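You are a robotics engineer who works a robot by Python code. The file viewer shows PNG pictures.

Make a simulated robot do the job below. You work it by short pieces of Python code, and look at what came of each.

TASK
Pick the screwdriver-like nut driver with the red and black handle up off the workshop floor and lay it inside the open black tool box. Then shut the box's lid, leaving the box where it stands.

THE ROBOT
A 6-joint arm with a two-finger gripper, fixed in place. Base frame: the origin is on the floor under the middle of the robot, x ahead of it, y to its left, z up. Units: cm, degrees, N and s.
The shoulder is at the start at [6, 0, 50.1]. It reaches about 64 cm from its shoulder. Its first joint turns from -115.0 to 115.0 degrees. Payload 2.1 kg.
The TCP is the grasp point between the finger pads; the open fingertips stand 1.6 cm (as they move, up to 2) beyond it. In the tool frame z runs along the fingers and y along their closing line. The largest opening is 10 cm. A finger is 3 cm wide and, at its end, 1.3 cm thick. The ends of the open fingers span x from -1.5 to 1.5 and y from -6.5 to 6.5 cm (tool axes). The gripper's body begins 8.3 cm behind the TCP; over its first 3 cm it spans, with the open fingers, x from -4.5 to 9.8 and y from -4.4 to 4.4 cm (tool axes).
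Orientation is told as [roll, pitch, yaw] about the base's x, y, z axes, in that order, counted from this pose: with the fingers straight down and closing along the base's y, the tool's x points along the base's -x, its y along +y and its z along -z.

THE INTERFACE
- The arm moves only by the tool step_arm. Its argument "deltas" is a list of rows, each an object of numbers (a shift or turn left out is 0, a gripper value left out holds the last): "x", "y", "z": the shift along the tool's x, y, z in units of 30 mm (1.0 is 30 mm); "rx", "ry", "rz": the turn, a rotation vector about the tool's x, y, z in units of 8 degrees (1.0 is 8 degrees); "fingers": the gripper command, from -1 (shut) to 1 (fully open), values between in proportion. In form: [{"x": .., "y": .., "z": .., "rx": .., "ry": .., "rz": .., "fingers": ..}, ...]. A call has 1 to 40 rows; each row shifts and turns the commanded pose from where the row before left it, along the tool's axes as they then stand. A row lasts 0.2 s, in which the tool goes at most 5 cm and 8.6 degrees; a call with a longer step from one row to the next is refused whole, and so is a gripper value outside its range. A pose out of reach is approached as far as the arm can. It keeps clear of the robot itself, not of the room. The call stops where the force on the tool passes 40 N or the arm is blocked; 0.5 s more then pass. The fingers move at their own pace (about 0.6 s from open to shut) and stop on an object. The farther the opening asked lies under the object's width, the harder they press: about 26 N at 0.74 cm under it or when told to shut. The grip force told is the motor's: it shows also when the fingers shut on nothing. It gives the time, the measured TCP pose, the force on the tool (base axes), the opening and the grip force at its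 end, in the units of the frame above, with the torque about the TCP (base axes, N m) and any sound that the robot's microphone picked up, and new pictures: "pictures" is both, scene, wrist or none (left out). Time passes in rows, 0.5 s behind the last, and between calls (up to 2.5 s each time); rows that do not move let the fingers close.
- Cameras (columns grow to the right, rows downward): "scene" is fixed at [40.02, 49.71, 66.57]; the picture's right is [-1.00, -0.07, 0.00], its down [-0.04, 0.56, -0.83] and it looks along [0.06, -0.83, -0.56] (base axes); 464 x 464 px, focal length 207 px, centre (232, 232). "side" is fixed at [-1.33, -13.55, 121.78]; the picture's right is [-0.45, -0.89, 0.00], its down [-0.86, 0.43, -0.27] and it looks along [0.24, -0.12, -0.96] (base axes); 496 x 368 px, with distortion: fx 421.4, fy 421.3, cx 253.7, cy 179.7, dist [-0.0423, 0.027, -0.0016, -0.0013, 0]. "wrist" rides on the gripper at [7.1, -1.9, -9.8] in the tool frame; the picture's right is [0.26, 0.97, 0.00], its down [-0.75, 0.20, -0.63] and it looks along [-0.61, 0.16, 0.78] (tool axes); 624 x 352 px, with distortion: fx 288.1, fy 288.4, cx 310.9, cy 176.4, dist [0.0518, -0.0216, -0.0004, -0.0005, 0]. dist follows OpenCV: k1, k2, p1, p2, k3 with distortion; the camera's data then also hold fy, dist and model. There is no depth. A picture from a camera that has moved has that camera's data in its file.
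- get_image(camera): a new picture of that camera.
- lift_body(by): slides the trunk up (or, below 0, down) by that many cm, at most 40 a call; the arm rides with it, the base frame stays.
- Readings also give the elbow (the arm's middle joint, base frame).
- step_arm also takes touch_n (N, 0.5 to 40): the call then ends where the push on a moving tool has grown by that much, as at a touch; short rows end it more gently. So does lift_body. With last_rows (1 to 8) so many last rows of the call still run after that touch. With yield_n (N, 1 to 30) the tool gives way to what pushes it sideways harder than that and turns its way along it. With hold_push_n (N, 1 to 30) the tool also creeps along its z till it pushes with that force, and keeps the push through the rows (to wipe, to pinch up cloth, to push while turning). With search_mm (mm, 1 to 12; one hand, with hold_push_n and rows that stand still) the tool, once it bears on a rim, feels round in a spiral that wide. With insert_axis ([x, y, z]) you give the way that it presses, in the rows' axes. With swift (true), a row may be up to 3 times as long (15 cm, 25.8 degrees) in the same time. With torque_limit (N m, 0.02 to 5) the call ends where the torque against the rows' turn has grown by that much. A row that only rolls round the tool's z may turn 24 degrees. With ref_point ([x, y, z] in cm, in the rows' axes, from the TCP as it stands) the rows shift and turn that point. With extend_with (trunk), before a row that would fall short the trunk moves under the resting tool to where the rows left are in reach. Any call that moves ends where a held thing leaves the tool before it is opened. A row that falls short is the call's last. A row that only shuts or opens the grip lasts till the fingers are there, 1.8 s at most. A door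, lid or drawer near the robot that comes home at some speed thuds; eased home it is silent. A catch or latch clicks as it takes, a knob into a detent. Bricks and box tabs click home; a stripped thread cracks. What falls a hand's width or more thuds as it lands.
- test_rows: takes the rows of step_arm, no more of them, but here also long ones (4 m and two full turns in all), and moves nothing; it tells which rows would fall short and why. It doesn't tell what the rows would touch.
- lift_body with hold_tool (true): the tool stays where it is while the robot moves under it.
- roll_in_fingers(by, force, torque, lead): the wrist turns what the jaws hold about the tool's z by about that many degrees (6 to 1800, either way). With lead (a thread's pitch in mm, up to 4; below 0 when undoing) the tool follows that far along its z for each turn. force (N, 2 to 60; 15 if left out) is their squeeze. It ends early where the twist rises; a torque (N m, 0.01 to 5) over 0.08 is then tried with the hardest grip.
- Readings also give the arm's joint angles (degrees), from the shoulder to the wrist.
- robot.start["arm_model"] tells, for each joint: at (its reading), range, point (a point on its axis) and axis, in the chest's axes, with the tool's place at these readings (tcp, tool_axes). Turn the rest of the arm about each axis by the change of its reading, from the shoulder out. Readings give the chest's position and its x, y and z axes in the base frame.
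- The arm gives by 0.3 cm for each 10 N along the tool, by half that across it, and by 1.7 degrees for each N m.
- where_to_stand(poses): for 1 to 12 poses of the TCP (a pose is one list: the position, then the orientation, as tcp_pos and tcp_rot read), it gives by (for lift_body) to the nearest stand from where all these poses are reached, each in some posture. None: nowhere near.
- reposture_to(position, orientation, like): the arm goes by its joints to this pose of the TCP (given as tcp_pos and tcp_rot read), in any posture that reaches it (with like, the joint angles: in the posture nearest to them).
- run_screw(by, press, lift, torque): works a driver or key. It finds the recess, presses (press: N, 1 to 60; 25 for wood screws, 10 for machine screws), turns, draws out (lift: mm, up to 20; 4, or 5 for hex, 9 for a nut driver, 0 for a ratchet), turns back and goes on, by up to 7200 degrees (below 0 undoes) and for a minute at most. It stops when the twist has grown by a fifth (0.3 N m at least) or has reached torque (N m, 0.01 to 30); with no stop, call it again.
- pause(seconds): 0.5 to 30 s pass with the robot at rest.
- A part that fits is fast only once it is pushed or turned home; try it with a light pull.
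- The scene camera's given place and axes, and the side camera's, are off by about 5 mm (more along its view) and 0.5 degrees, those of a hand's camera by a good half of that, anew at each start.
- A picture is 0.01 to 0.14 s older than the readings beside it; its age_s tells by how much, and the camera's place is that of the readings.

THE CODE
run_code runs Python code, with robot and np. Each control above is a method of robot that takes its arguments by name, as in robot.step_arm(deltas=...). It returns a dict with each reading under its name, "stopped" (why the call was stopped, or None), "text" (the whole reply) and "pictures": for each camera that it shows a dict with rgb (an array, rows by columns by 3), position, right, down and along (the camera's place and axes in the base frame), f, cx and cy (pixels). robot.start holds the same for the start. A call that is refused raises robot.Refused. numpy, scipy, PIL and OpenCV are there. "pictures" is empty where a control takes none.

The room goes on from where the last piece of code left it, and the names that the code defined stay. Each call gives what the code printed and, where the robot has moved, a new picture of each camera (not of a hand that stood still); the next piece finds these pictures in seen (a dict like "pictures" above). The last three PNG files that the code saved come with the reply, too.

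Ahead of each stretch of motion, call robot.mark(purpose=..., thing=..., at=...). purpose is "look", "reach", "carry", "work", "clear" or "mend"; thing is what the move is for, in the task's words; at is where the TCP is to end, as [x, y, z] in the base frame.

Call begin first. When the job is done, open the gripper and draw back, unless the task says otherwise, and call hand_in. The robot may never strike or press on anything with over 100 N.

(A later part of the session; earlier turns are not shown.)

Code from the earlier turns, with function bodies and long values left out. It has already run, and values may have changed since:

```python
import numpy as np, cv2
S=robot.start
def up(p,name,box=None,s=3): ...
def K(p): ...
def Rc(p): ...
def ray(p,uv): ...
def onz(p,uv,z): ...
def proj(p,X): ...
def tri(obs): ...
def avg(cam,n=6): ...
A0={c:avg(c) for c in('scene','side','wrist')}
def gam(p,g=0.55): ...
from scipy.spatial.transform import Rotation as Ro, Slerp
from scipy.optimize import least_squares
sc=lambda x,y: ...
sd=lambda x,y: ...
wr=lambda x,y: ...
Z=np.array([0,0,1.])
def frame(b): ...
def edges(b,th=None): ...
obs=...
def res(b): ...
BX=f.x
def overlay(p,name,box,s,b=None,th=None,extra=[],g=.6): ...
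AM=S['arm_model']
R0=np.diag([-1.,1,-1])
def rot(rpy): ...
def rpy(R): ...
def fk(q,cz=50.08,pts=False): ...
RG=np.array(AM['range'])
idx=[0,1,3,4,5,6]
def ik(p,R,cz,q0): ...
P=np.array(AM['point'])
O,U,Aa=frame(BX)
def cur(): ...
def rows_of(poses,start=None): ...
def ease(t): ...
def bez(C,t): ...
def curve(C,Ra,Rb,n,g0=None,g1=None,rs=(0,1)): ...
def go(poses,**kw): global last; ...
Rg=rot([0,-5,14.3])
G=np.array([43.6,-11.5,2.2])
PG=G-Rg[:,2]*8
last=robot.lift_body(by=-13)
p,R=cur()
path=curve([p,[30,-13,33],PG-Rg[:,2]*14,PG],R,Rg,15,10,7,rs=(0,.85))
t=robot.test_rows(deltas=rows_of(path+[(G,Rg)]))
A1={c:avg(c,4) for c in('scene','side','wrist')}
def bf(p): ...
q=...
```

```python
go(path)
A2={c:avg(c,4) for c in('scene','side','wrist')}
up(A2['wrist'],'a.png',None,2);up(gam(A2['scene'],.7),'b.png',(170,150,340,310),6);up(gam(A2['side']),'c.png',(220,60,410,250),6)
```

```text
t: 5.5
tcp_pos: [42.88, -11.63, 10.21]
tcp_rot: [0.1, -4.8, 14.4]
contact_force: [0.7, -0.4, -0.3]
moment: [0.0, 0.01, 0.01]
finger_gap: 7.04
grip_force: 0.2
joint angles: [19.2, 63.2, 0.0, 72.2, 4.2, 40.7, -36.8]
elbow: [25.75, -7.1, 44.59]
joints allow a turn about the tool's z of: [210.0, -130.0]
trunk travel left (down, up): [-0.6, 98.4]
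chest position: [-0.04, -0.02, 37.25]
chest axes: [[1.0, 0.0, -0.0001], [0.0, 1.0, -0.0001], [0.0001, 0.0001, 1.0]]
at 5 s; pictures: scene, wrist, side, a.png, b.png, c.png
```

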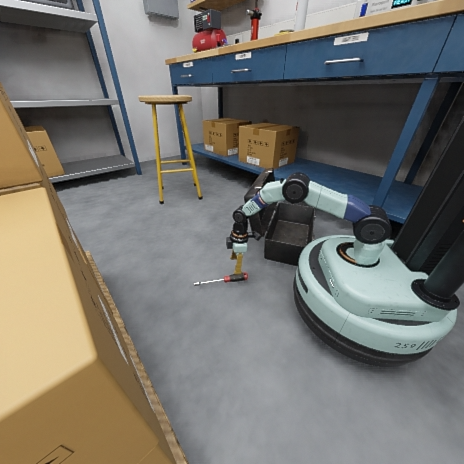

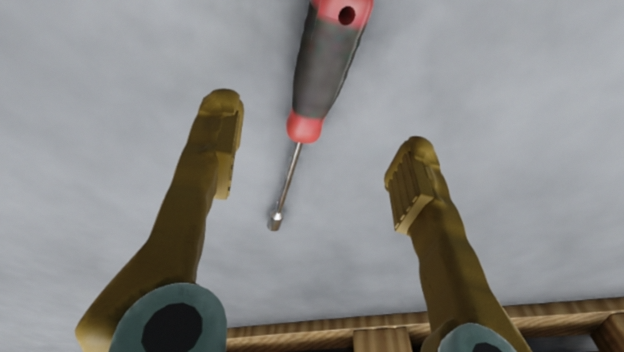

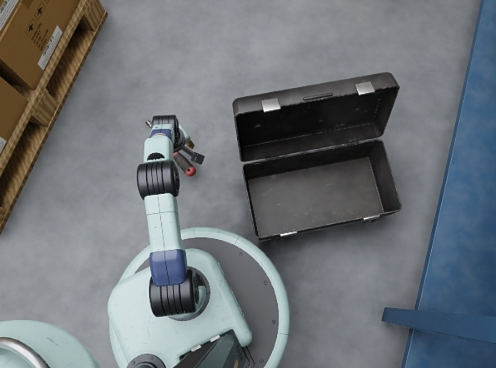

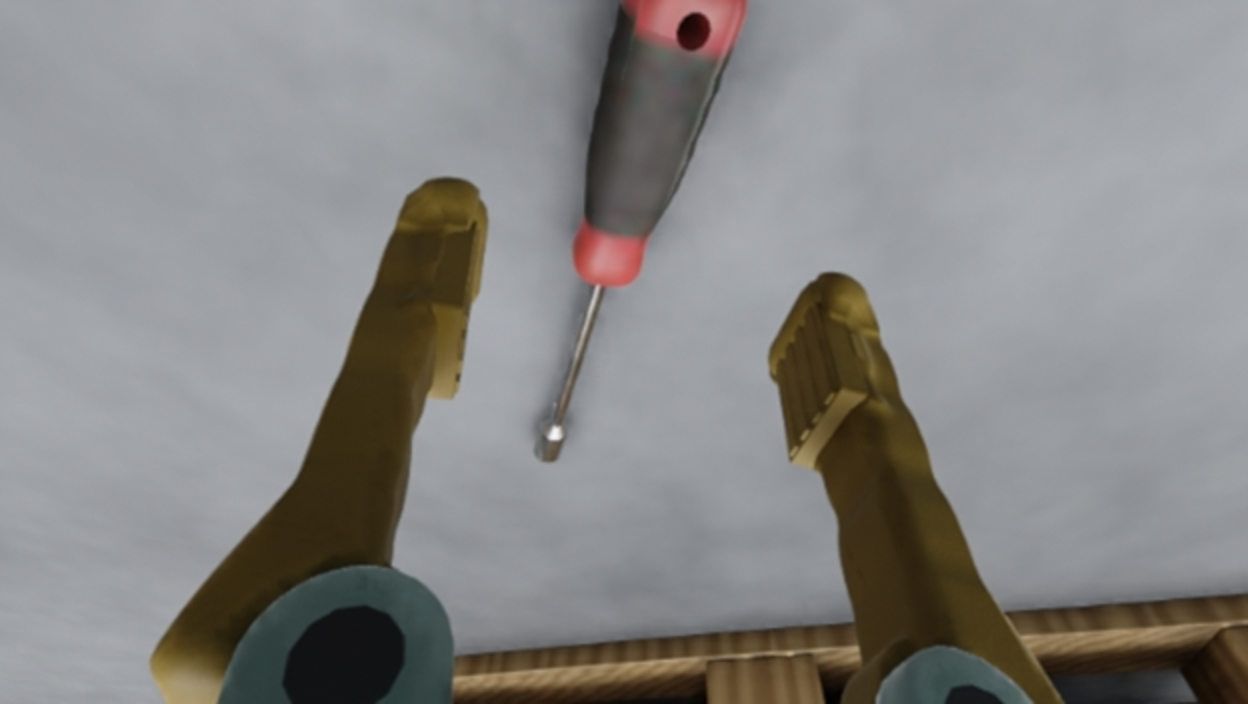

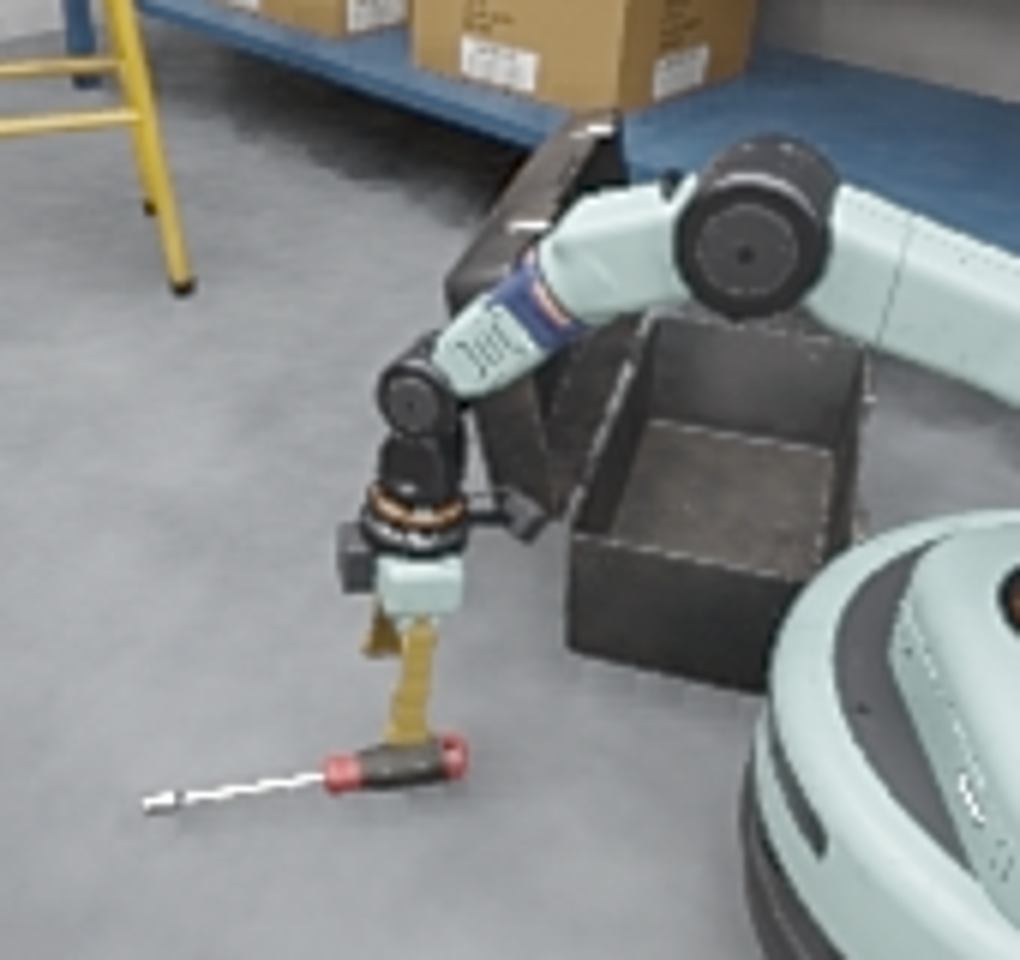

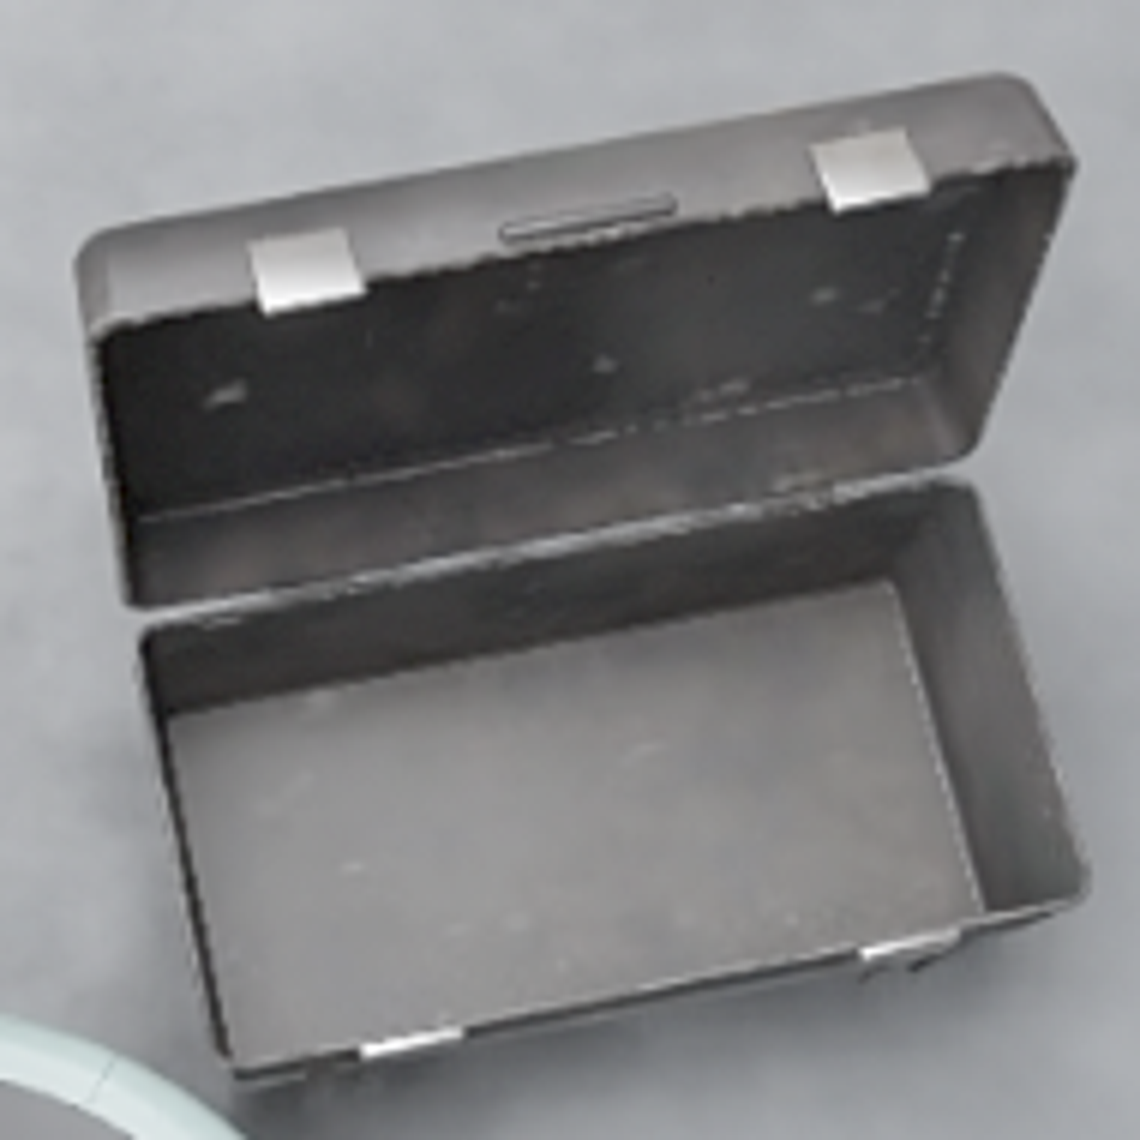

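```python
W=A2['wrist']
for nm,uv,z in[('tip',(546,460),.7),('neck',(600,287),1.3),('L1',(586,222),1.4),('R1',(648,237),1.4),('L2',(591,130),1.5),('R2',(695,158),1.5),('L3',(618,15),1.6),('R3',(735,45),1.6)]:
    X=onz(W,np.array(uv)/2,z);print(nm,X,cur()[1].T@(X-G))
print(tri([(W,(693/2,31/2)),(A0['wrist'],(1367/4,596/4)),(A0['side'],(130+235/4,50+481/4))]))
print(tri([(W,(600/2,287/2)),(A0['wrist'],(1348/4,712/4)),(A1['wrist'],(341.5,218.5))]))
def tool_cam(p,pos,R):
    return dict(p,position=R.T@(p['position']-pos),right=R.T@p['right'],down=R.T@p['down'],along=R.T@p['along'])
TC=tool_cam(W,*cur())
def onx(p,uv,x): o,v=ray(p,uv);return o+v*(x-o[0])/v[0]
for nm,uv in[('R pad back near 7',(841,389)),('R pad front near 7',(815,303)),('L back near 7',(471,308)),('L front near 7',(478,222)),('R back near 10',(892,404)),('R front near 10',(884,322)),('L back near 10',(403,300)),('L front near 10',(400,210))]:
    print(nm,onx(TC,np.array(uv)/2,1.3),onx(TC,np.array(uv)/2,1.5))
for nm,uv in[('R back far 7',(790,461)),('L back far 7',(456,397)),('R back far 10',(836,475)),('L back far 10',(403,395))]:
    print(nm,onx(TC,np.array(uv)/2,-1.3),onx(TC,np.array(uv)/2,-1.5))
up(gam(A0['wrist']),'a.png',(390,130,560,352),5)
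up(gam(A2['wrist']),'b.png',(360,120,530,352),5)
```

```text
tip [60.6  -6.68  0.7 ] [-17.48   0.43   2.97]
neck [48.29 -9.81  1.3 ] [-4.87  0.47  1.31]
L1 [ 45.94 -11.6    1.4 ] [-2.16 -0.68  0.98]
R1 [45.36 -9.39  1.4 ] [-2.16  1.61  0.99]
L2 [ 42.91 -12.95   1.5 ] [ 1.09 -1.23  0.61]
R2 [42.04 -9.63  1.5 ] [1.1  2.2  0.61]
L3 [ 39.73 -13.74   1.6 ] [ 4.34 -1.21  0.24]
R3 [ 38.77 -10.54   1.6 ] [4.48 2.13 0.23]
(array([ 38.73, -12.35,   3.71]), [array([-3.5, -0.3]), array([-0.8,  1.2]), array([-0.2,  1.5])])
(array([ 46.8 , -10.48,   3.36]), [array([ 0.1, -0.7]), array([0.4, 0.2]), array([-0.5, -0. ])])
R pad back near 7 [ 1.3   3.69 -2.14] [ 1.5   3.49 -2.41]
R pad front near 7 [1.3  3.99 0.7 ] [1.5  3.79 0.34]
L back near 7 [ 1.3  -2.9  -2.07] [ 1.5  -2.86 -2.33]
L front near 7 [ 1.3  -3.32  0.76] [ 1.5  -3.27  0.4 ]
R back near 10 [ 1.3   4.64 -2.27] [ 1.5   4.42 -2.53]
R front near 10 [1.3  5.6  0.57] [1.5  5.34 0.21]
L back near 10 [ 1.3  -3.91 -2.23] [ 1.5  -3.84 -2.49]
L front near 10 [ 1.3  -4.73  0.5 ] [ 1.5  -4.64  0.15]
R back far 7 [-1.3   4.07 -1.58] [-1.5   4.21 -1.39]
L back far 7 [-1.3  -3.04 -1.53] [-1.5  -3.06 -1.34]
R back far 10 [-1.3   5.09 -1.74] [-1.5   5.26 -1.54]
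L back far 10 [-1.3  -3.98 -1.73] [-1.5  -4.03 -1.54]
at 5 s; pictures: a.png, b.png
```

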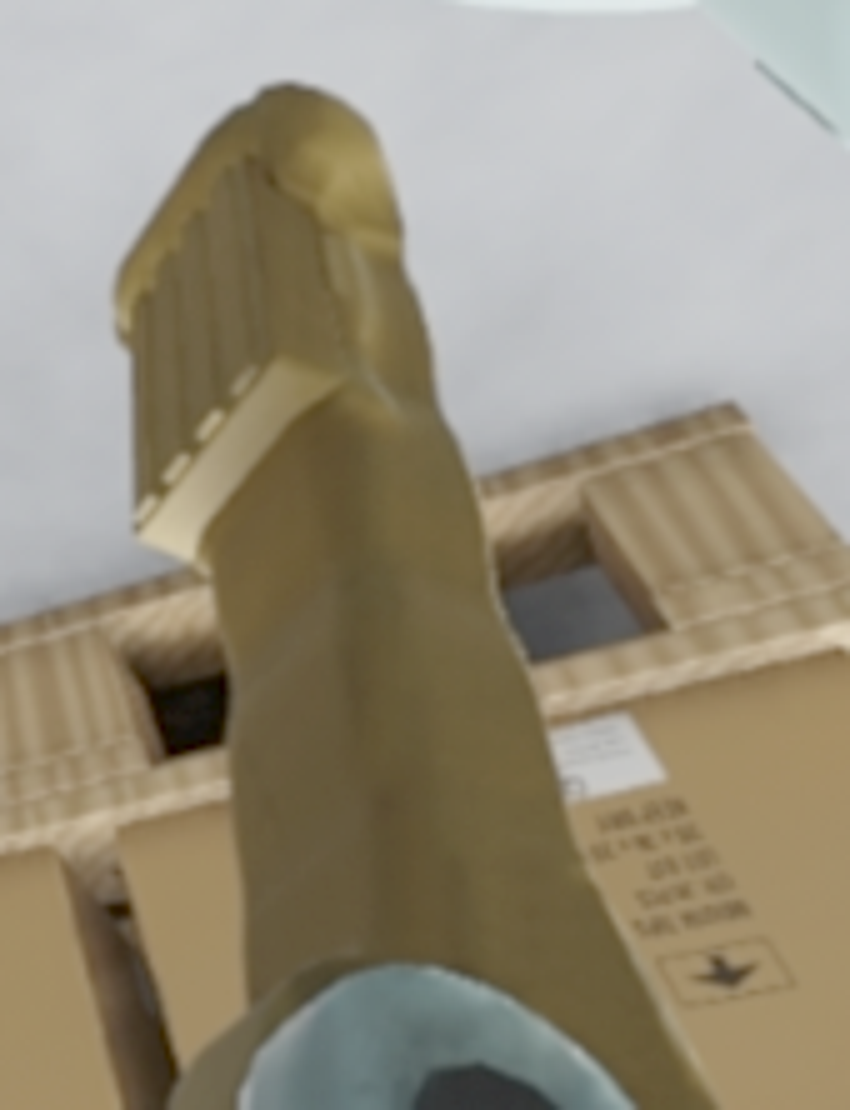

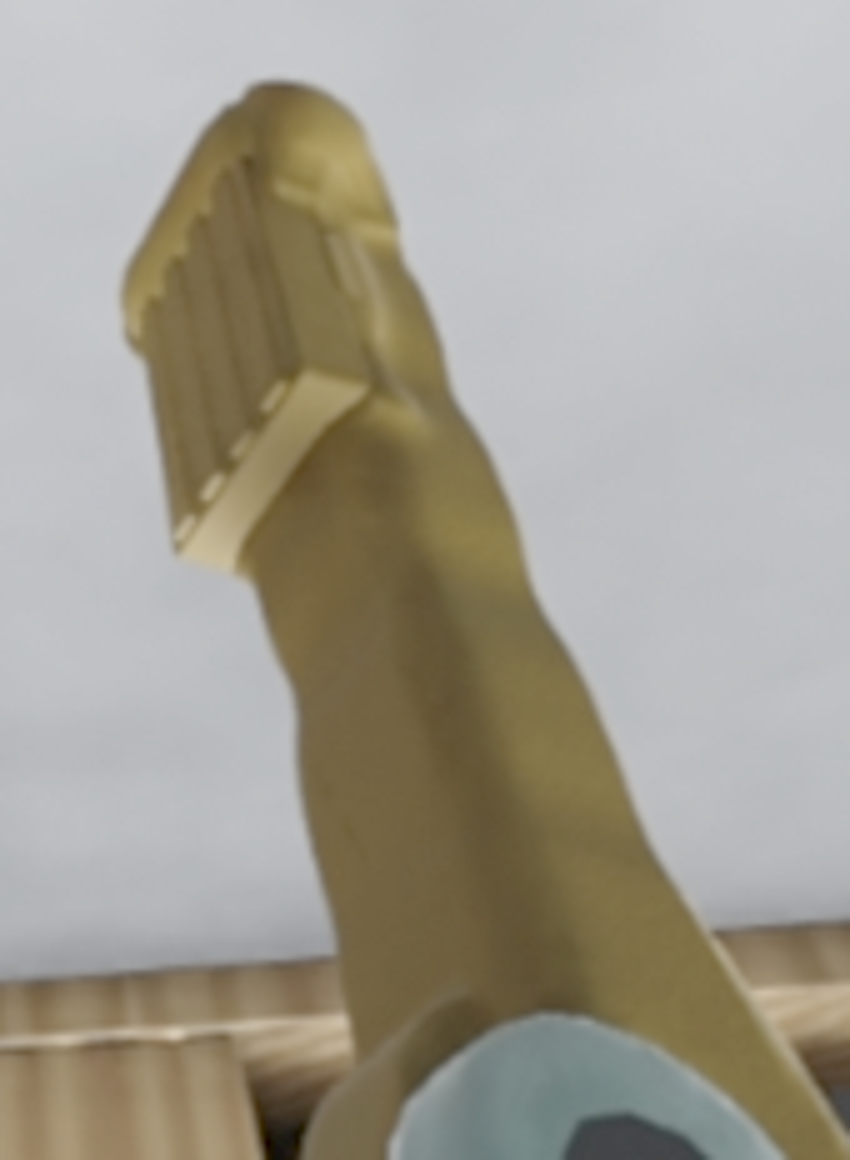

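```python
G=np.array([43.5,-11.5,2.35])
robot.mark(purpose='reach',thing='nut driver',at=[float(x) for x in G])
p,R=cur()
go(curve([p,G],R,Rg,6)+[(G,Rg,0)])
```

```text
t: 8.1
tcp_pos: [43.27, -11.55, 2.41]
tcp_rot: [-0.4, -5.1, 14.4]
contact_force: [0.4, -0.1, 0.8]
moment: [0.0, 0.0, -0.04]
finger_gap: 3.22
grip_force: 23.8
joint angles: [18.6, 80.9, 0.0, 58.9, 4.1, 35.9, -36.3]
elbow: [26.79, -6.92, 37.8]
joints allow a turn about the tool's z of: [210.0, -130.0]
trunk travel left (down, up): [-0.6, 98.4]
chest position: [-0.04, -0.02, 37.25]
chest axes: [[1.0, 0.0, -0.0001], [0.0, 1.0, -0.0001], [0.0001, 0.0001, 1.0]]
at 8 s; pictures: scene, wrist, side
```

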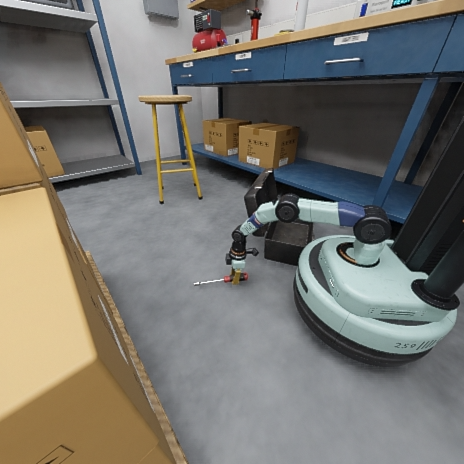

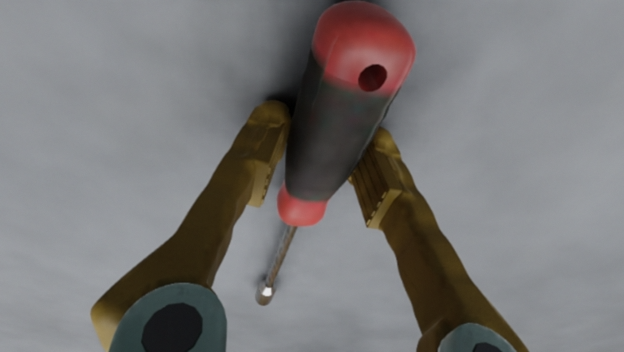

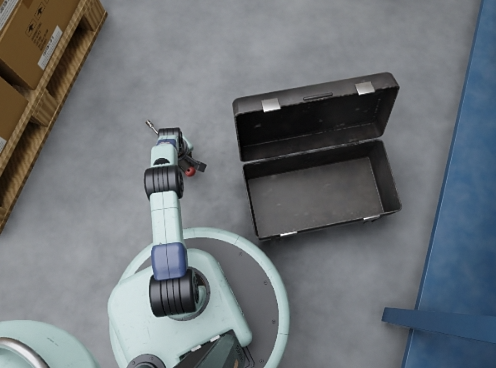

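```python
def sdbox(X,lo,hi):
    c=(np.array(lo)+hi)/2;h=(np.array(hi)-lo)/2;q=np.abs(X-c)-h
    return np.linalg.norm(np.maximum(q,0),axis=1)+np.minimum(q.max(1),0)
def boxdist(X,th=105.5):
    D=X-O;u=D@U;a=D@Aa;z=D[:,2];L=20.;Wd=21.0;H=BX[5]
    Y=np.c_[u,a,z]
    d=[sdbox(Y,[0,-L,-H],[.6,L,.5]),sdbox(Y,[Wd-.6,-L,-H],[Wd,L,.5]),sdbox(Y,[0,L-.6,-H],[Wd,L,.5]),sdbox(Y,[0,-L,-H],[Wd,-L+.6,.5])]
    t=np.radians(th);Yl=np.c_[u*np.cos(t)+z*np.sin(t),a,-u*np.sin(t)+z*np.cos(t)]
    return np.min(d),sdbox(Yl,[0,-L,0],[Wd+.8,L,5.2]).min()
def grid(lo,hi,n=3): return np.array(np.meshgrid(*[np.linspace(l,h,n) for l,h in zip(lo,hi)])).reshape(3,-1).T
HAND=np.vstack([grid([-1.5,-4,-8],[1.5,4,2]),grid([-4.5,-4.5,-24],[4.5,4.5,-8.3],4),grid([4.5,-4.4,-13],[10.5,1,-8.3])])
DRV=np.vstack([np.linspace([-5,0,1.3],[-17.8,0,3.2],10),grid([-5,-1.7,-1.3],[6,1.7,2.3])])
PL=O+U*11+Aa*4.3;PL[2]=2.9;Rp=rot([0,-5,-105.8])
p,R=cur();PA=PL+[0,0,14]
for h1,h2,rs in[(40,45,(.2,.95)),(45,50,(.2,.95)),(50,50,(.15,.9)),(52,44,(.1,.9)),(56,44,(.1,.9))]:
    path=curve([p,p+[-2,0,h1],[PA[0]+1,PA[1]+3,h2],PA],R,Rp,27,rs=rs)
    q=last['joint angles'];out=[]
    for ps in path:
        q,e=ik(ps[0],ps[1],37.2,q);out.append(np.r_[bf(ps[0]),rpy(ps[1])[2],boxdist(HAND@ps[1].T+ps[0]),boxdist(DRV@ps[1].T+ps[0]),q[idx],e])
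    out=np.array(out);print(h1,h2,rs,out[:,4:8].min(0),out[:,2].max(),np.abs(np.diff(out[:,3])).max(),np.linalg.norm(np.diff(out[:,:3],axis=0),axis=1).max())
np.set_printoptions(linewidth=200);print(out.round(1))
```

```text
40 45 (0.2, 0.95) [6.07 4.59 6.55 0.58] 35.516306155153735 8.900306118552557 3.920259035135595
45 50 (0.2, 0.95) [6.07 5.35 6.55 3.49] 39.188520224098696 8.900306118552557 4.267212569884695
50 50 (0.15, 0.9) [6.07 6.36 6.55 5.19] 40.95088209647933 8.90025466293904 4.430663283130012
52 44 (0.1, 0.9) [6.07 6.31 6.55 4.01] 39.33044805910656 8.343941453892164 4.274403177918385
56 44 (0.1, 0.9) [6.07 6.94 6.55 4.75] 40.81692771959334 8.343941453892164 4.411444853622987
[[  -7.6   37.2    2.7   14.4    7.7    7.7   13.    14.4   18.6   79.7   60.4    4.2   35.5  -36.3    0. ]
 [  -7.6   37.1    3.7   14.4    7.8    7.7   13.    14.    18.6   77.3   62.6    4.2   35.6  -36.3    0. ]
 [  -7.5   37.1    5.1   14.4    7.7    7.7   13.    13.4   18.7   73.7   65.8    4.1   36.1  -36.3    0. ]
 [  -7.4   37.     7.1   14.4    8.1    7.7   12.9   12.8   18.8   69.2   69.3    4.1   37.1  -36.3    0. ]
 [  -7.3   36.9    9.6   14.4    9.     7.7   12.7   12.4   19.    63.9   72.8    3.9   38.9  -36.3    0. ]
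 [  -7.1   36.7   12.5   10.5   11.1    8.5   12.8   12.5   19.2   58.    76.     3.3   41.4  -32.     0. ]
 [  -6.8   36.4   15.7    4.4   13.9    9.8   13.    12.7   19.4   51.9   78.4    2.4   44.9  -25.4    0. ]
 [  -6.4   35.9   19.2   -2.3   14.1   10.5   13.7   12.9   19.9   45.8   79.5    1.6   49.7  -18.5    0. ]
 [  -5.9   35.2   22.9   -9.5   15.    10.6   15.2   13.    20.7   40.1   79.     0.8   55.8  -11.6    0. ]
 [  -5.2   34.2   26.8  -17.1   16.7   10.1   17.4   12.4   22.    35.1   76.7    0.2   63.1   -4.9    0. ]
 [  -4.3   32.9   30.6  -25.1   19.     8.7   19.9   10.4   24.    31.    72.6   -0.4   71.3    1.2    0. ]
 [  -3.2   31.    34.4  -33.2   21.7    7.1   22.3    7.9   26.9   28.2   66.7   -0.8   80.     6.4    0. ]
 [  -1.7   28.6   37.7  -41.5   24.2    6.9   24.4    5.8   31.3   26.7   59.7   -1.1   88.5   10.2    0. ]
 [   0.3   25.3   40.   -49.9   26.     8.6   26.     6.4   37.4   26.4   53.5   -1.3   95.1   12.4    0. ]
 [   2.4   21.6   40.8  -58.2   26.7    8.5   26.3    7.1   44.7   26.5   51.    -1.3   97.6   13.3    0. ]
 [   4.5   17.9   40.   -66.3   25.9    8.3   25.2    6.    51.9   26.6   53.2   -1.4   95.3   14.3    0. ]
 [   6.2   14.6   38.1  -74.3   24.     8.6   23.2    4.8   58.    27.4   57.6   -1.5   90.2   16.2    0. ]
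 [   7.7   11.9   35.4  -81.9   21.7    9.1   20.7    6.3   62.7   29.3   62.    -1.7   84.    19.3    0. ]
 [   8.8    9.7   32.5  -89.1   19.     9.4   18.1    8.7   66.1   32.1   65.5   -2.    77.8   23.3    0. ]
 [   9.6    8.    29.5  -95.8   16.3    9.5   15.7   10.6   68.6   35.6   67.9   -2.4   72.1   27.8    0. ]
 [  10.2    6.7   26.6 -101.9   13.7    9.4   13.6   11.4   70.3   39.5   69.2   -2.9   67.    32.6    0. ]
 [  10.6    5.8   23.9 -105.8   11.4    9.1   12.    11.1   71.5   43.3   69.9   -3.2   62.7   35.7    0. ]
 [  10.8    5.1   21.6 -105.8    9.3    8.7   10.2   10.7   72.3   46.8   70.3   -3.2   58.8   35.     0. ]
 [  10.9    4.7   19.6 -105.8    7.7    8.3    8.5   10.3   72.8   49.8   70.3   -3.3   55.8   34.7    0. ]
 [  11.     4.5   18.1 -105.8    6.7    7.9    7.4   10.    73.1   52.1   70.    -3.4   53.7   34.6    0. ]
 [  11.     4.3   17.2 -105.8    6.2    7.7    6.7    9.7   73.2   53.6   69.8   -3.4   52.4   34.5    0. ]
 [  11.     4.3   16.9 -105.8    6.1    7.6    6.6    9.6   73.3   54.1   69.7   -3.4   52.    34.5    0. ]]
at 8 s; pictures: none, as the robot has not moved
```

```python
t=robot.test_rows(deltas=rows_of(path+[(PL-[0,0,.6],Rp)]));print(t['text'])
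if 'every row' in t['text']:
    robot.mark(purpose='carry',thing='nut driver',at=[float(x) for x in PL])
    go(path)
    A3={c:avg(c,4) for c in('scene','side','wrist')}
    overlay(A3['wrist'],'a.png',(0,0,624,352),2)
```

```text
every row is in reach
t: 14.0
tcp_pos: [16.48, -38.27, 16.66]
tcp_rot: [0.0, -4.8, -105.8]
contact_force: [0.4, 0.6, -1.6]
moment: [0.06, -0.02, -0.02]
finger_gap: 3.22
grip_force: 23.5
joint angles: [73.2, 54.8, 0.0, 68.8, -3.2, 52.4, 34.5]
elbow: [11.62, -18.91, 47.12]
joints allow a turn about the tool's z of: [130.0, -200.0]
trunk travel left (down, up): [-0.6, 98.4]
chest position: [-0.04, -0.03, 37.25]
chest axes: [[1.0, 0.0, 0.0], [0.0, 1.0, 0.0002], [0.0, -0.0002, 1.0]]
at 14 s; pictures: scene, wrist, side, a.png
```

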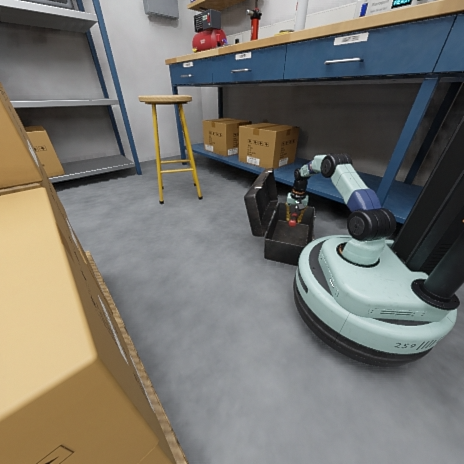

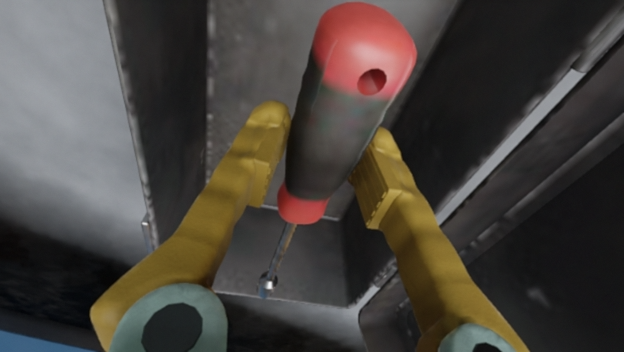

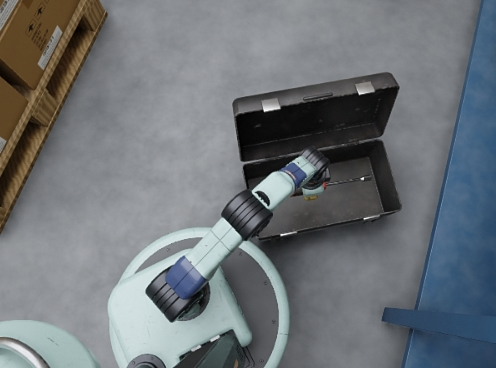

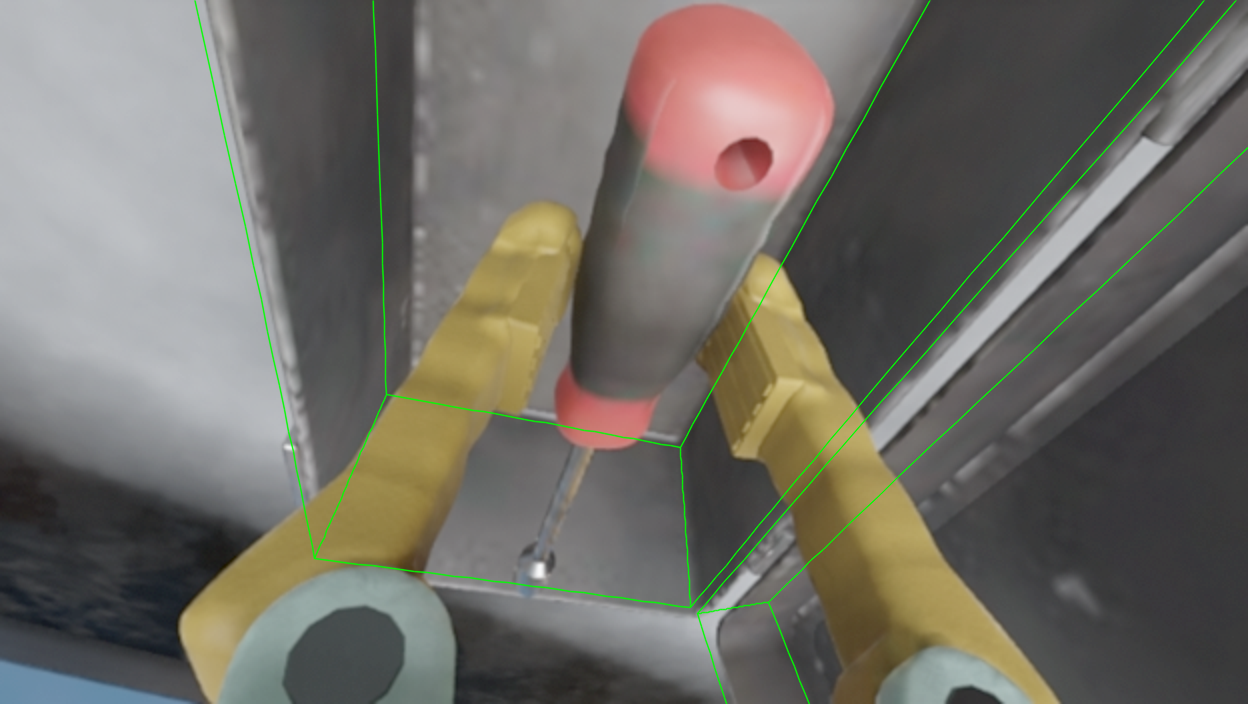

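```python
robot.mark(purpose='carry',thing='nut driver',at=[float(x) for x in PL])
p,R=cur()
P1=PL.copy();P1[2]=4.5
go(curve([p,P1],R,Rp,7))
p,R=cur();P2=PL.copy();P2[2]=2.3
go([(p+(P2-p)*k/6,Rp) for k in range(1,7)],touch_n=2.5)
```

```text
t: 15.7
tcp_pos: [16.35, -37.93, 4.66]
tcp_rot: [0.0, -4.8, -105.8]
contact_force: [-0.5, 0.1, -1.4]
moment: [0.05, -0.05, -0.02]
finger_gap: 3.22
grip_force: 24.1
joint angles: [73.2, 76.6, 0.0, 60.9, -4.1, 38.5, 35.7]
elbow: [12.2, -20.9, 39.33]
joints allow a turn about the tool's z of: [130.0, -210.0]
trunk travel left (down, up): [-0.6, 98.4]
chest position: [-0.04, -0.03, 37.25]
chest axes: [[1.0, 0.0, -0.0001], [0.0, 1.0, 0.0003], [0.0001, -0.0003, 1.0]]
t: 17.5
tcp_pos: [16.41, -38.21, 2.77]
tcp_rot: [0.3, -5.3, -105.8]
contact_force: [0.0, 0.1, 0.5]
moment: [-0.06, 0.04, 0.04]
finger_gap: 3.22
grip_force: 23.5
joint angles: [73.2, 81.0, 0.0, 57.0, -4.5, 37.4, 36.1]
elbow: [12.54, -21.25, 37.43]
joints allow a turn about the tool's z of: [130.0, -210.0]
trunk travel left (down, up): [-0.7, 98.3]
chest position: [-0.04, -0.02, 37.25]
chest axes: [[1.0, 0.0, 0.0001], [0.0, 1.0, -0.0001], [-0.0001, 0.0001, 1.0]]
stopped in row 6: the force on the tool changed by as much as was asked; the commanded pose now lies on the row's line, as far along as the tool got
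at 18 s; pictures: scene, wrist, side
```

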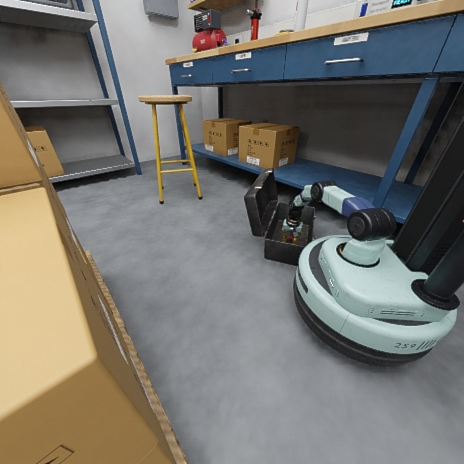

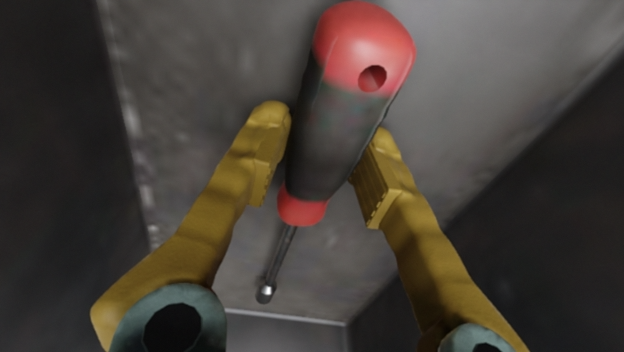

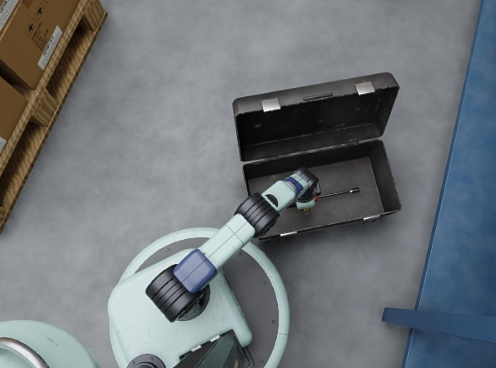

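```python
A4={c:avg(c,4) for c in('scene','side','wrist')}
up(gam(A1['wrist'],.5),'a.png',None,2);up(gam(A3['wrist'],.5),'b.png',None,2);up(gam(A0['wrist'],.7),'c.png',(20,140,140,210),10)
```

```text
at 18 s; pictures: a.png, b.png, c.png
```

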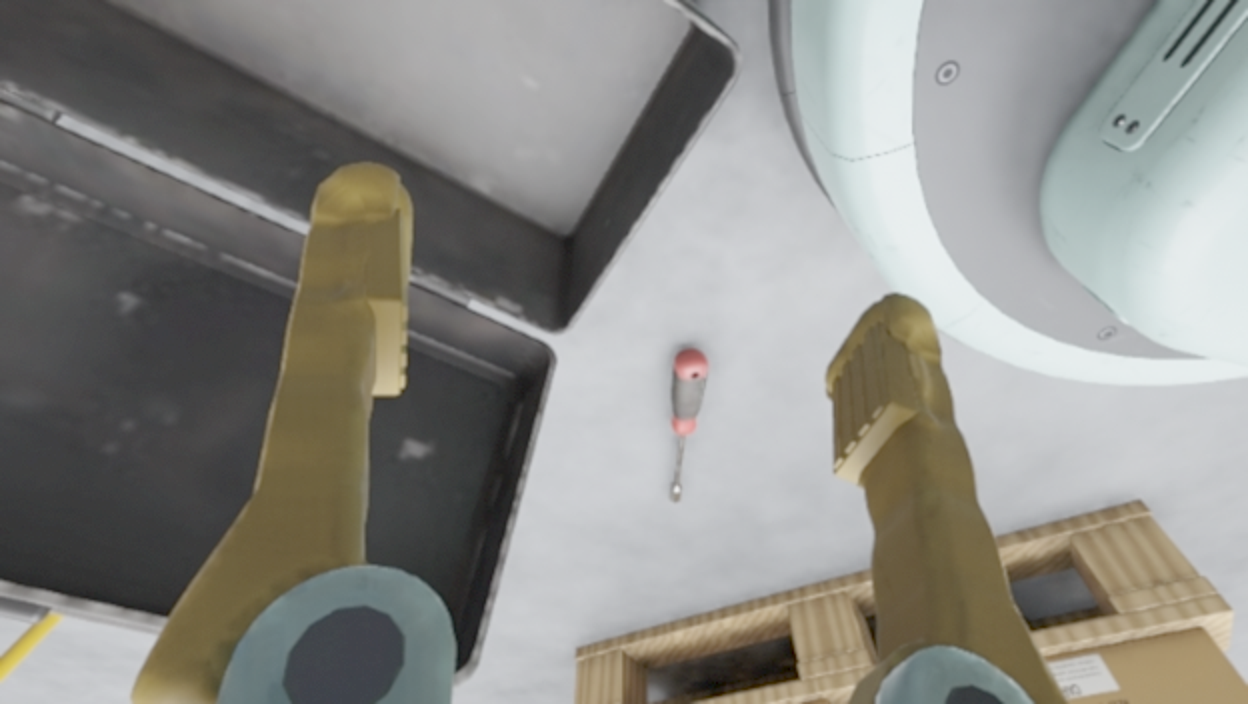

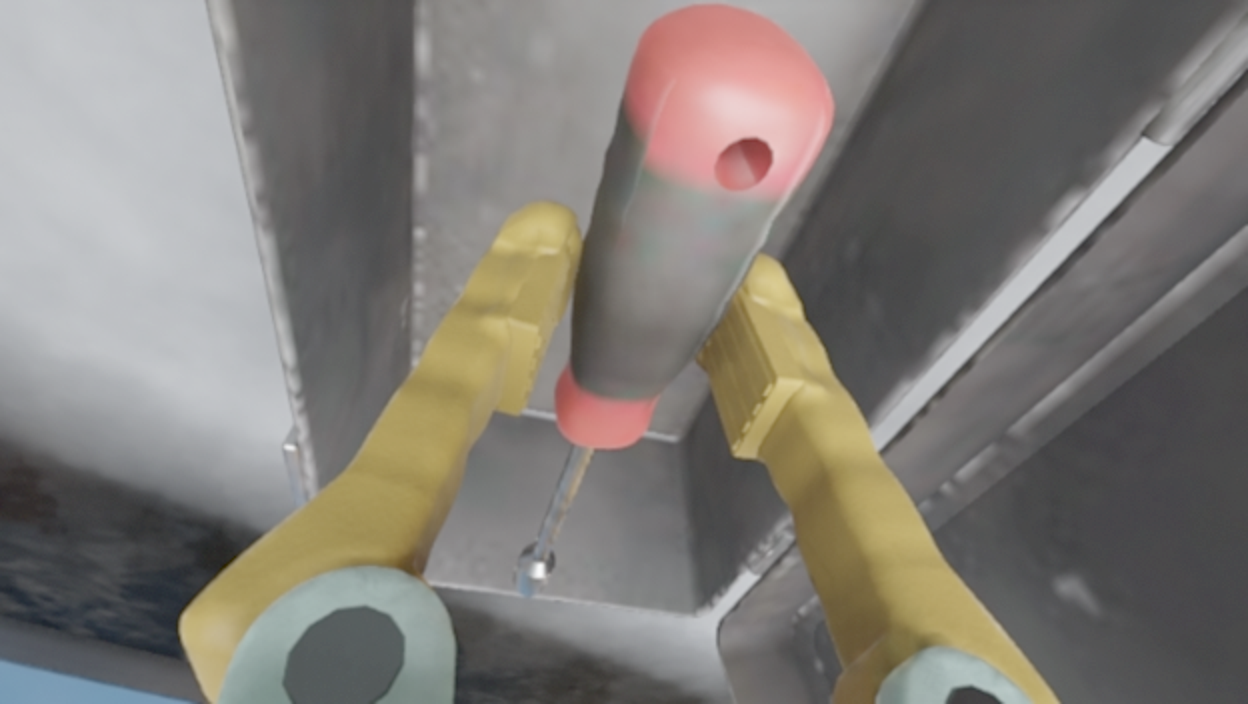

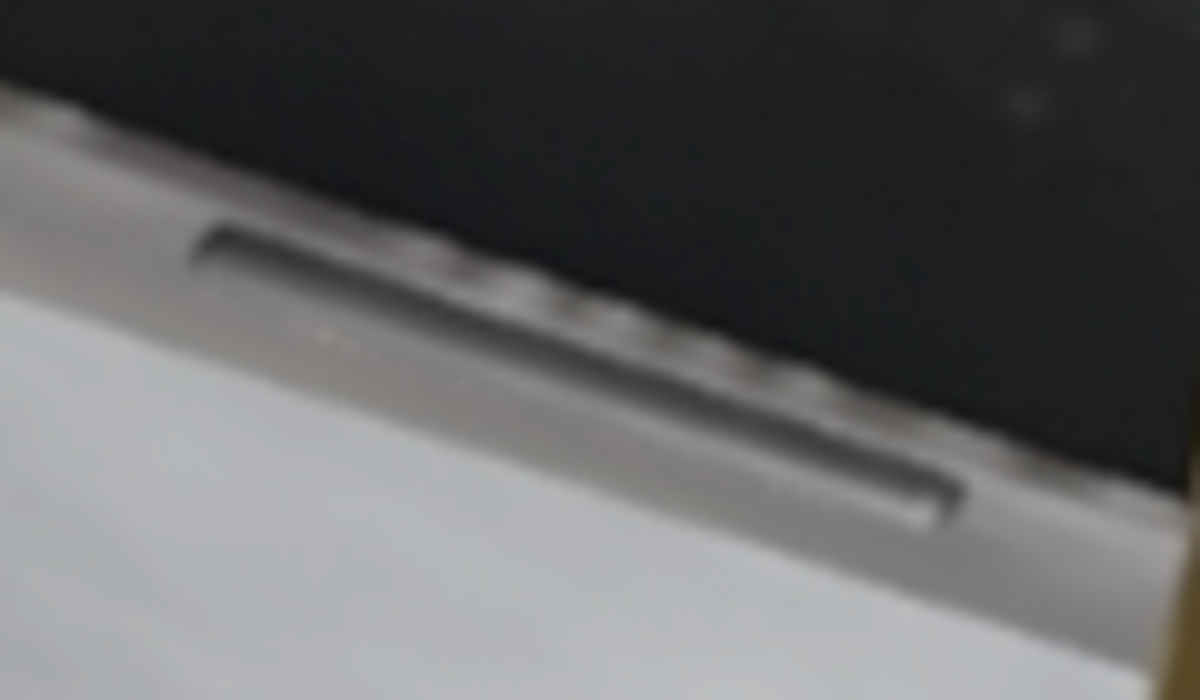

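```python
def kind(p): return 0 if p['rgb'].shape[0]==464 else 1 if p['rgb'].shape[0]==368 else 2
def fix(p,b=None):
    b=BX if b is None else b;i=kind(p);R=Rc(p);R2=Ro.from_rotvec(np.radians(b[11+6*i:14+6*i])).as_matrix()@R
    return dict(p,position=np.array(p['position'])+R.T@b[8+6*i:11+6*i],right=R2[0],down=R2[1],along=R2[2])
w1=lambda x,y:(A1['wrist'],(x/2,y/2));w3=lambda x,y:(A3['wrist'],(x/2,y/2))
obs2=[o for o in obs if o[0] not in('bh0','lh0')]+[('bn0',w1(580,310)),('bn0',w1(725,92)),('bf0',w1(705,17)),('ln0',w1(553,380)),('ln0',w1(482,645)),('lf0',w1(70,609)),('lf0',w1(155,627)),
('hinge',w1(60,120)),('hinge',w1(300,226)),('hinge',w1(475,303)),('hinge',wr(400,118)),('hinge',wr(900,376)),('hinge',wr(1005,430)),('hinge',w3(1155,143)),('hinge',w3(885,432)),('hinge',w3(742,586)),('hinge',sd(600,537)),('hinge',sd(180,609)),('hinge',sd(900,481)),
('bf0',w3(207,10)),('bf0',w3(248,205)),('bf0',w3(287,390)),('br0',w3(450,588)),('br0',w3(660,612))]
PTS=[[w1(58,119),wr(396,116),w3(1157,140)][:2],[(A2['wrist'],(693/2,31/2)),(A0['wrist'],(1367/4,596/4)),(A0['side'],(130+235/4,50+481/4)),w1(695,375)]]
FP=[((841,389),(471,308),(790,461),(456,397)),((892,404),(403,300),(836,475),(403,395))]
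def res2(b):
    E=edges(b);O_,U_,A_=frame(b);E['hinge']=(O_-A_,O_+A_);r=[];C={}
    def fx(p):
        if id(p) not in C:C[id(p)]=fix(p,b)
        return C[id(p)]
    for k,(p,uv) in obs2:
        o,v=ray(fx(p),uv);A,B=E[k];n=np.cross(v,B-A);n/=np.linalg.norm(n);r.append(n@(A-o)/(0.1 if kind(p)==2 and k!='lf1' else .25))
    for ob in PTS:
        X,_=tri([(fx(p),uv) for p,uv in ob])
        for p,uv in ob:r+=list((proj(fx(p),X)[0]-uv)/1.0)
    for j,F in enumerate(FP):
        x,y,z=b[26],b[27+2*j],b[28+2*j]
        r+=list((proj(fx(TC),[[x,y,z],[x,-y,z],[-x,y,z],[-x,-y,z]])-np.array(F)/2).ravel()/1.2)
    for i,s in enumerate((1,1,.6)):
        r+=list(b[8+6*i:11+6*i]/(np.array([.4,.4,.7])*s))+list(b[11+6*i:14+6*i]/(.4*s))
    return np.array(r)
f=least_squares(res2,np.r_[BX[:8],np.zeros(18),1.05,3.4,-1.8,4.4,-2]);BX=f.x;print(BX,f.cost,np.sqrt(np.diag(np.linalg.inv(f.jac.T@f.jac)))[:8]);print(f.fun.round(1))
O,U,Aa=frame(BX)
def lf(X,th): d=np.array(X)-O;t=np.radians(th);return np.array([d@U*np.cos(t)+d[2]*np.sin(t),d@Aa,-d@U*np.sin(t)+d[2]*np.cos(t)])
def onr(p,uv,rr,th):
    o,v=ray(fix(p),uv);t=np.radians(th);r=np.cos(t)*U+np.sin(t)*Z;return lf(o+v*(rr-(o-O)@r)/(v@r),th)
RR=BX[4]+.3
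for nm,uv in[('lip root L',(222,220)),('lip root R',(968,482)),('lip tip under',(900,495)),('lip tip top',(925,530)),('rim outer',(1150,520)),('rim inner',(1150,482)),('outer',(1100,665))]:
    print(nm,[onr(A0['wrist'],(20+uv[0]/10,140+uv[1]/10),RR+d,BX[6]) for d in(0,.5,1)])
for nm,uv in[('lip under',(590,229)),('lip top',(588,209)),('lip near end',(500,235)),('lip far end',(678,205)),('latch a',(262,315)),('latch b',(366,294)),('latch c',(345,228))]:
    print(nm,[onr(*sd(*uv),RR+d,BX[6]) for d in(0,.5,1)])
overlay(fix(A3['wrist']),'a.png',(0,0,624,352),2);overlay(fix(A1['wrist']),'b.png',(0,0,624,352),2)
```

```text
[ 26.04 -45.15  74.6   39.75  20.71  11.8  104.87   4.82  -0.05   0.17  -1.22   0.32   0.31   0.16  -0.03   0.18   0.91   0.06   0.11   0.16  -0.43  -0.16   0.53   0.02   0.07   0.17   1.02   3.29
  -1.64   4.23  -1.8 ] 26.480440662688185 [0.08 0.13 0.15 0.22 0.11 0.21 0.47 0.15]
[-0.2 -0.3 -0.4 -0.1  0.9  1.2 -0.2 -1.   0.9 -0.2  0.2  0.6  0.8  0.5 -0.5 -0.8  1.5  1.1 -0.4 -0.7 -0.7  0.2  1.  -1.  -0.3  0.  -0.7 -0.7 -0.2  0.4  0.2 -0.2 -0.3  0.1 -0.5 -0.6 -1.   0.8  0.4
  0.3  1.   0.8  1.   0.8 -0.2  0.8  1.9  0.5 -0.7 -0.7  0.1  0.7  1.4 -0.8 -0.9 -1.  -0.3 -0.6 -0.3  0.4 -0.7  0.5 -0.5 -0.2 -0.1  1.3 -0.4 -0.6 -0.6  0.4  0.6 -0.4 -0.2  0.6  0.2  0.1  0.  -0.6
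 -0.1  0.  -0.5 -0.7  0.   0.2 -0.   0.9  0.4  0.2  0.1  0.9  0.2  0.1  0.2 -0.7 -0.5 -0.1  0.4 -1.7  0.8  0.8  0.4 -0.1  0.4  1.3  0.2  0.3  0.4 -1.8 -0.7  1.3  0.1  0.3  0.7]
lip root L [array([21.01, -3.71,  0.73]), array([21.51, -3.25, -0.35]), array([22.01, -2.79, -1.44])]
lip root R [array([21.01,  3.26,  0.78]), array([21.51,  3.5 , -0.3 ]), array([22.01,  3.74, -1.39])]
lip tip under [array([21.01,  2.57,  1.68]), array([21.51,  2.83,  0.57]), array([22.01,  3.1 , -0.55])]
lip tip top [array([21.01,  2.83,  2.35]), array([21.51,  3.08,  1.22]), array([22.01,  3.34,  0.08])]
rim outer [array([21.01,  5.1 ,  0.17]), array([21.51,  5.29, -0.89]), array([22.01,  5.47, -1.96])]
rim inner [array([21.01,  5.06, -0.72]), array([21.51,  5.24, -1.76]), array([22.01,  5.43, -2.8 ])]
outer [array([21.01,  4.76,  4.43]), array([21.51,  4.95,  3.23]), array([22.01,  5.15,  2.03])]
lip under [array([21.01,  0.08,  0.43]), array([21.51,  0.23,  0.02]), array([22.01,  0.38, -0.39])]
lip top [array([21.01, -0.11,  1.43]), array([21.51,  0.04,  1.01]), array([22.01,  0.2 ,  0.59])]
lip near end [array([21.01,  3.53,  0.92]), array([21.51,  3.66,  0.51]), array([22.01,  3.79,  0.1 ])]
lip far end [array([21.01, -3.55,  0.84]), array([21.51, -3.37,  0.42]), array([22.01, -3.2 ,  0.01])]
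latch a [array([21.01, 13.27, -0.87]), array([21.51, 13.34, -1.27]), array([22.01, 13.4 , -1.67])]
latch b [array([21.01,  9.2 , -0.76]), array([21.51,  9.29, -1.16]), array([22.01,  9.39, -1.57])]
latch c [array([21.01,  9.28,  2.63]), array([21.51,  9.37,  2.2 ]), array([22.01,  9.46,  1.78])]
at 18 s; pictures: a.png, b.png
```

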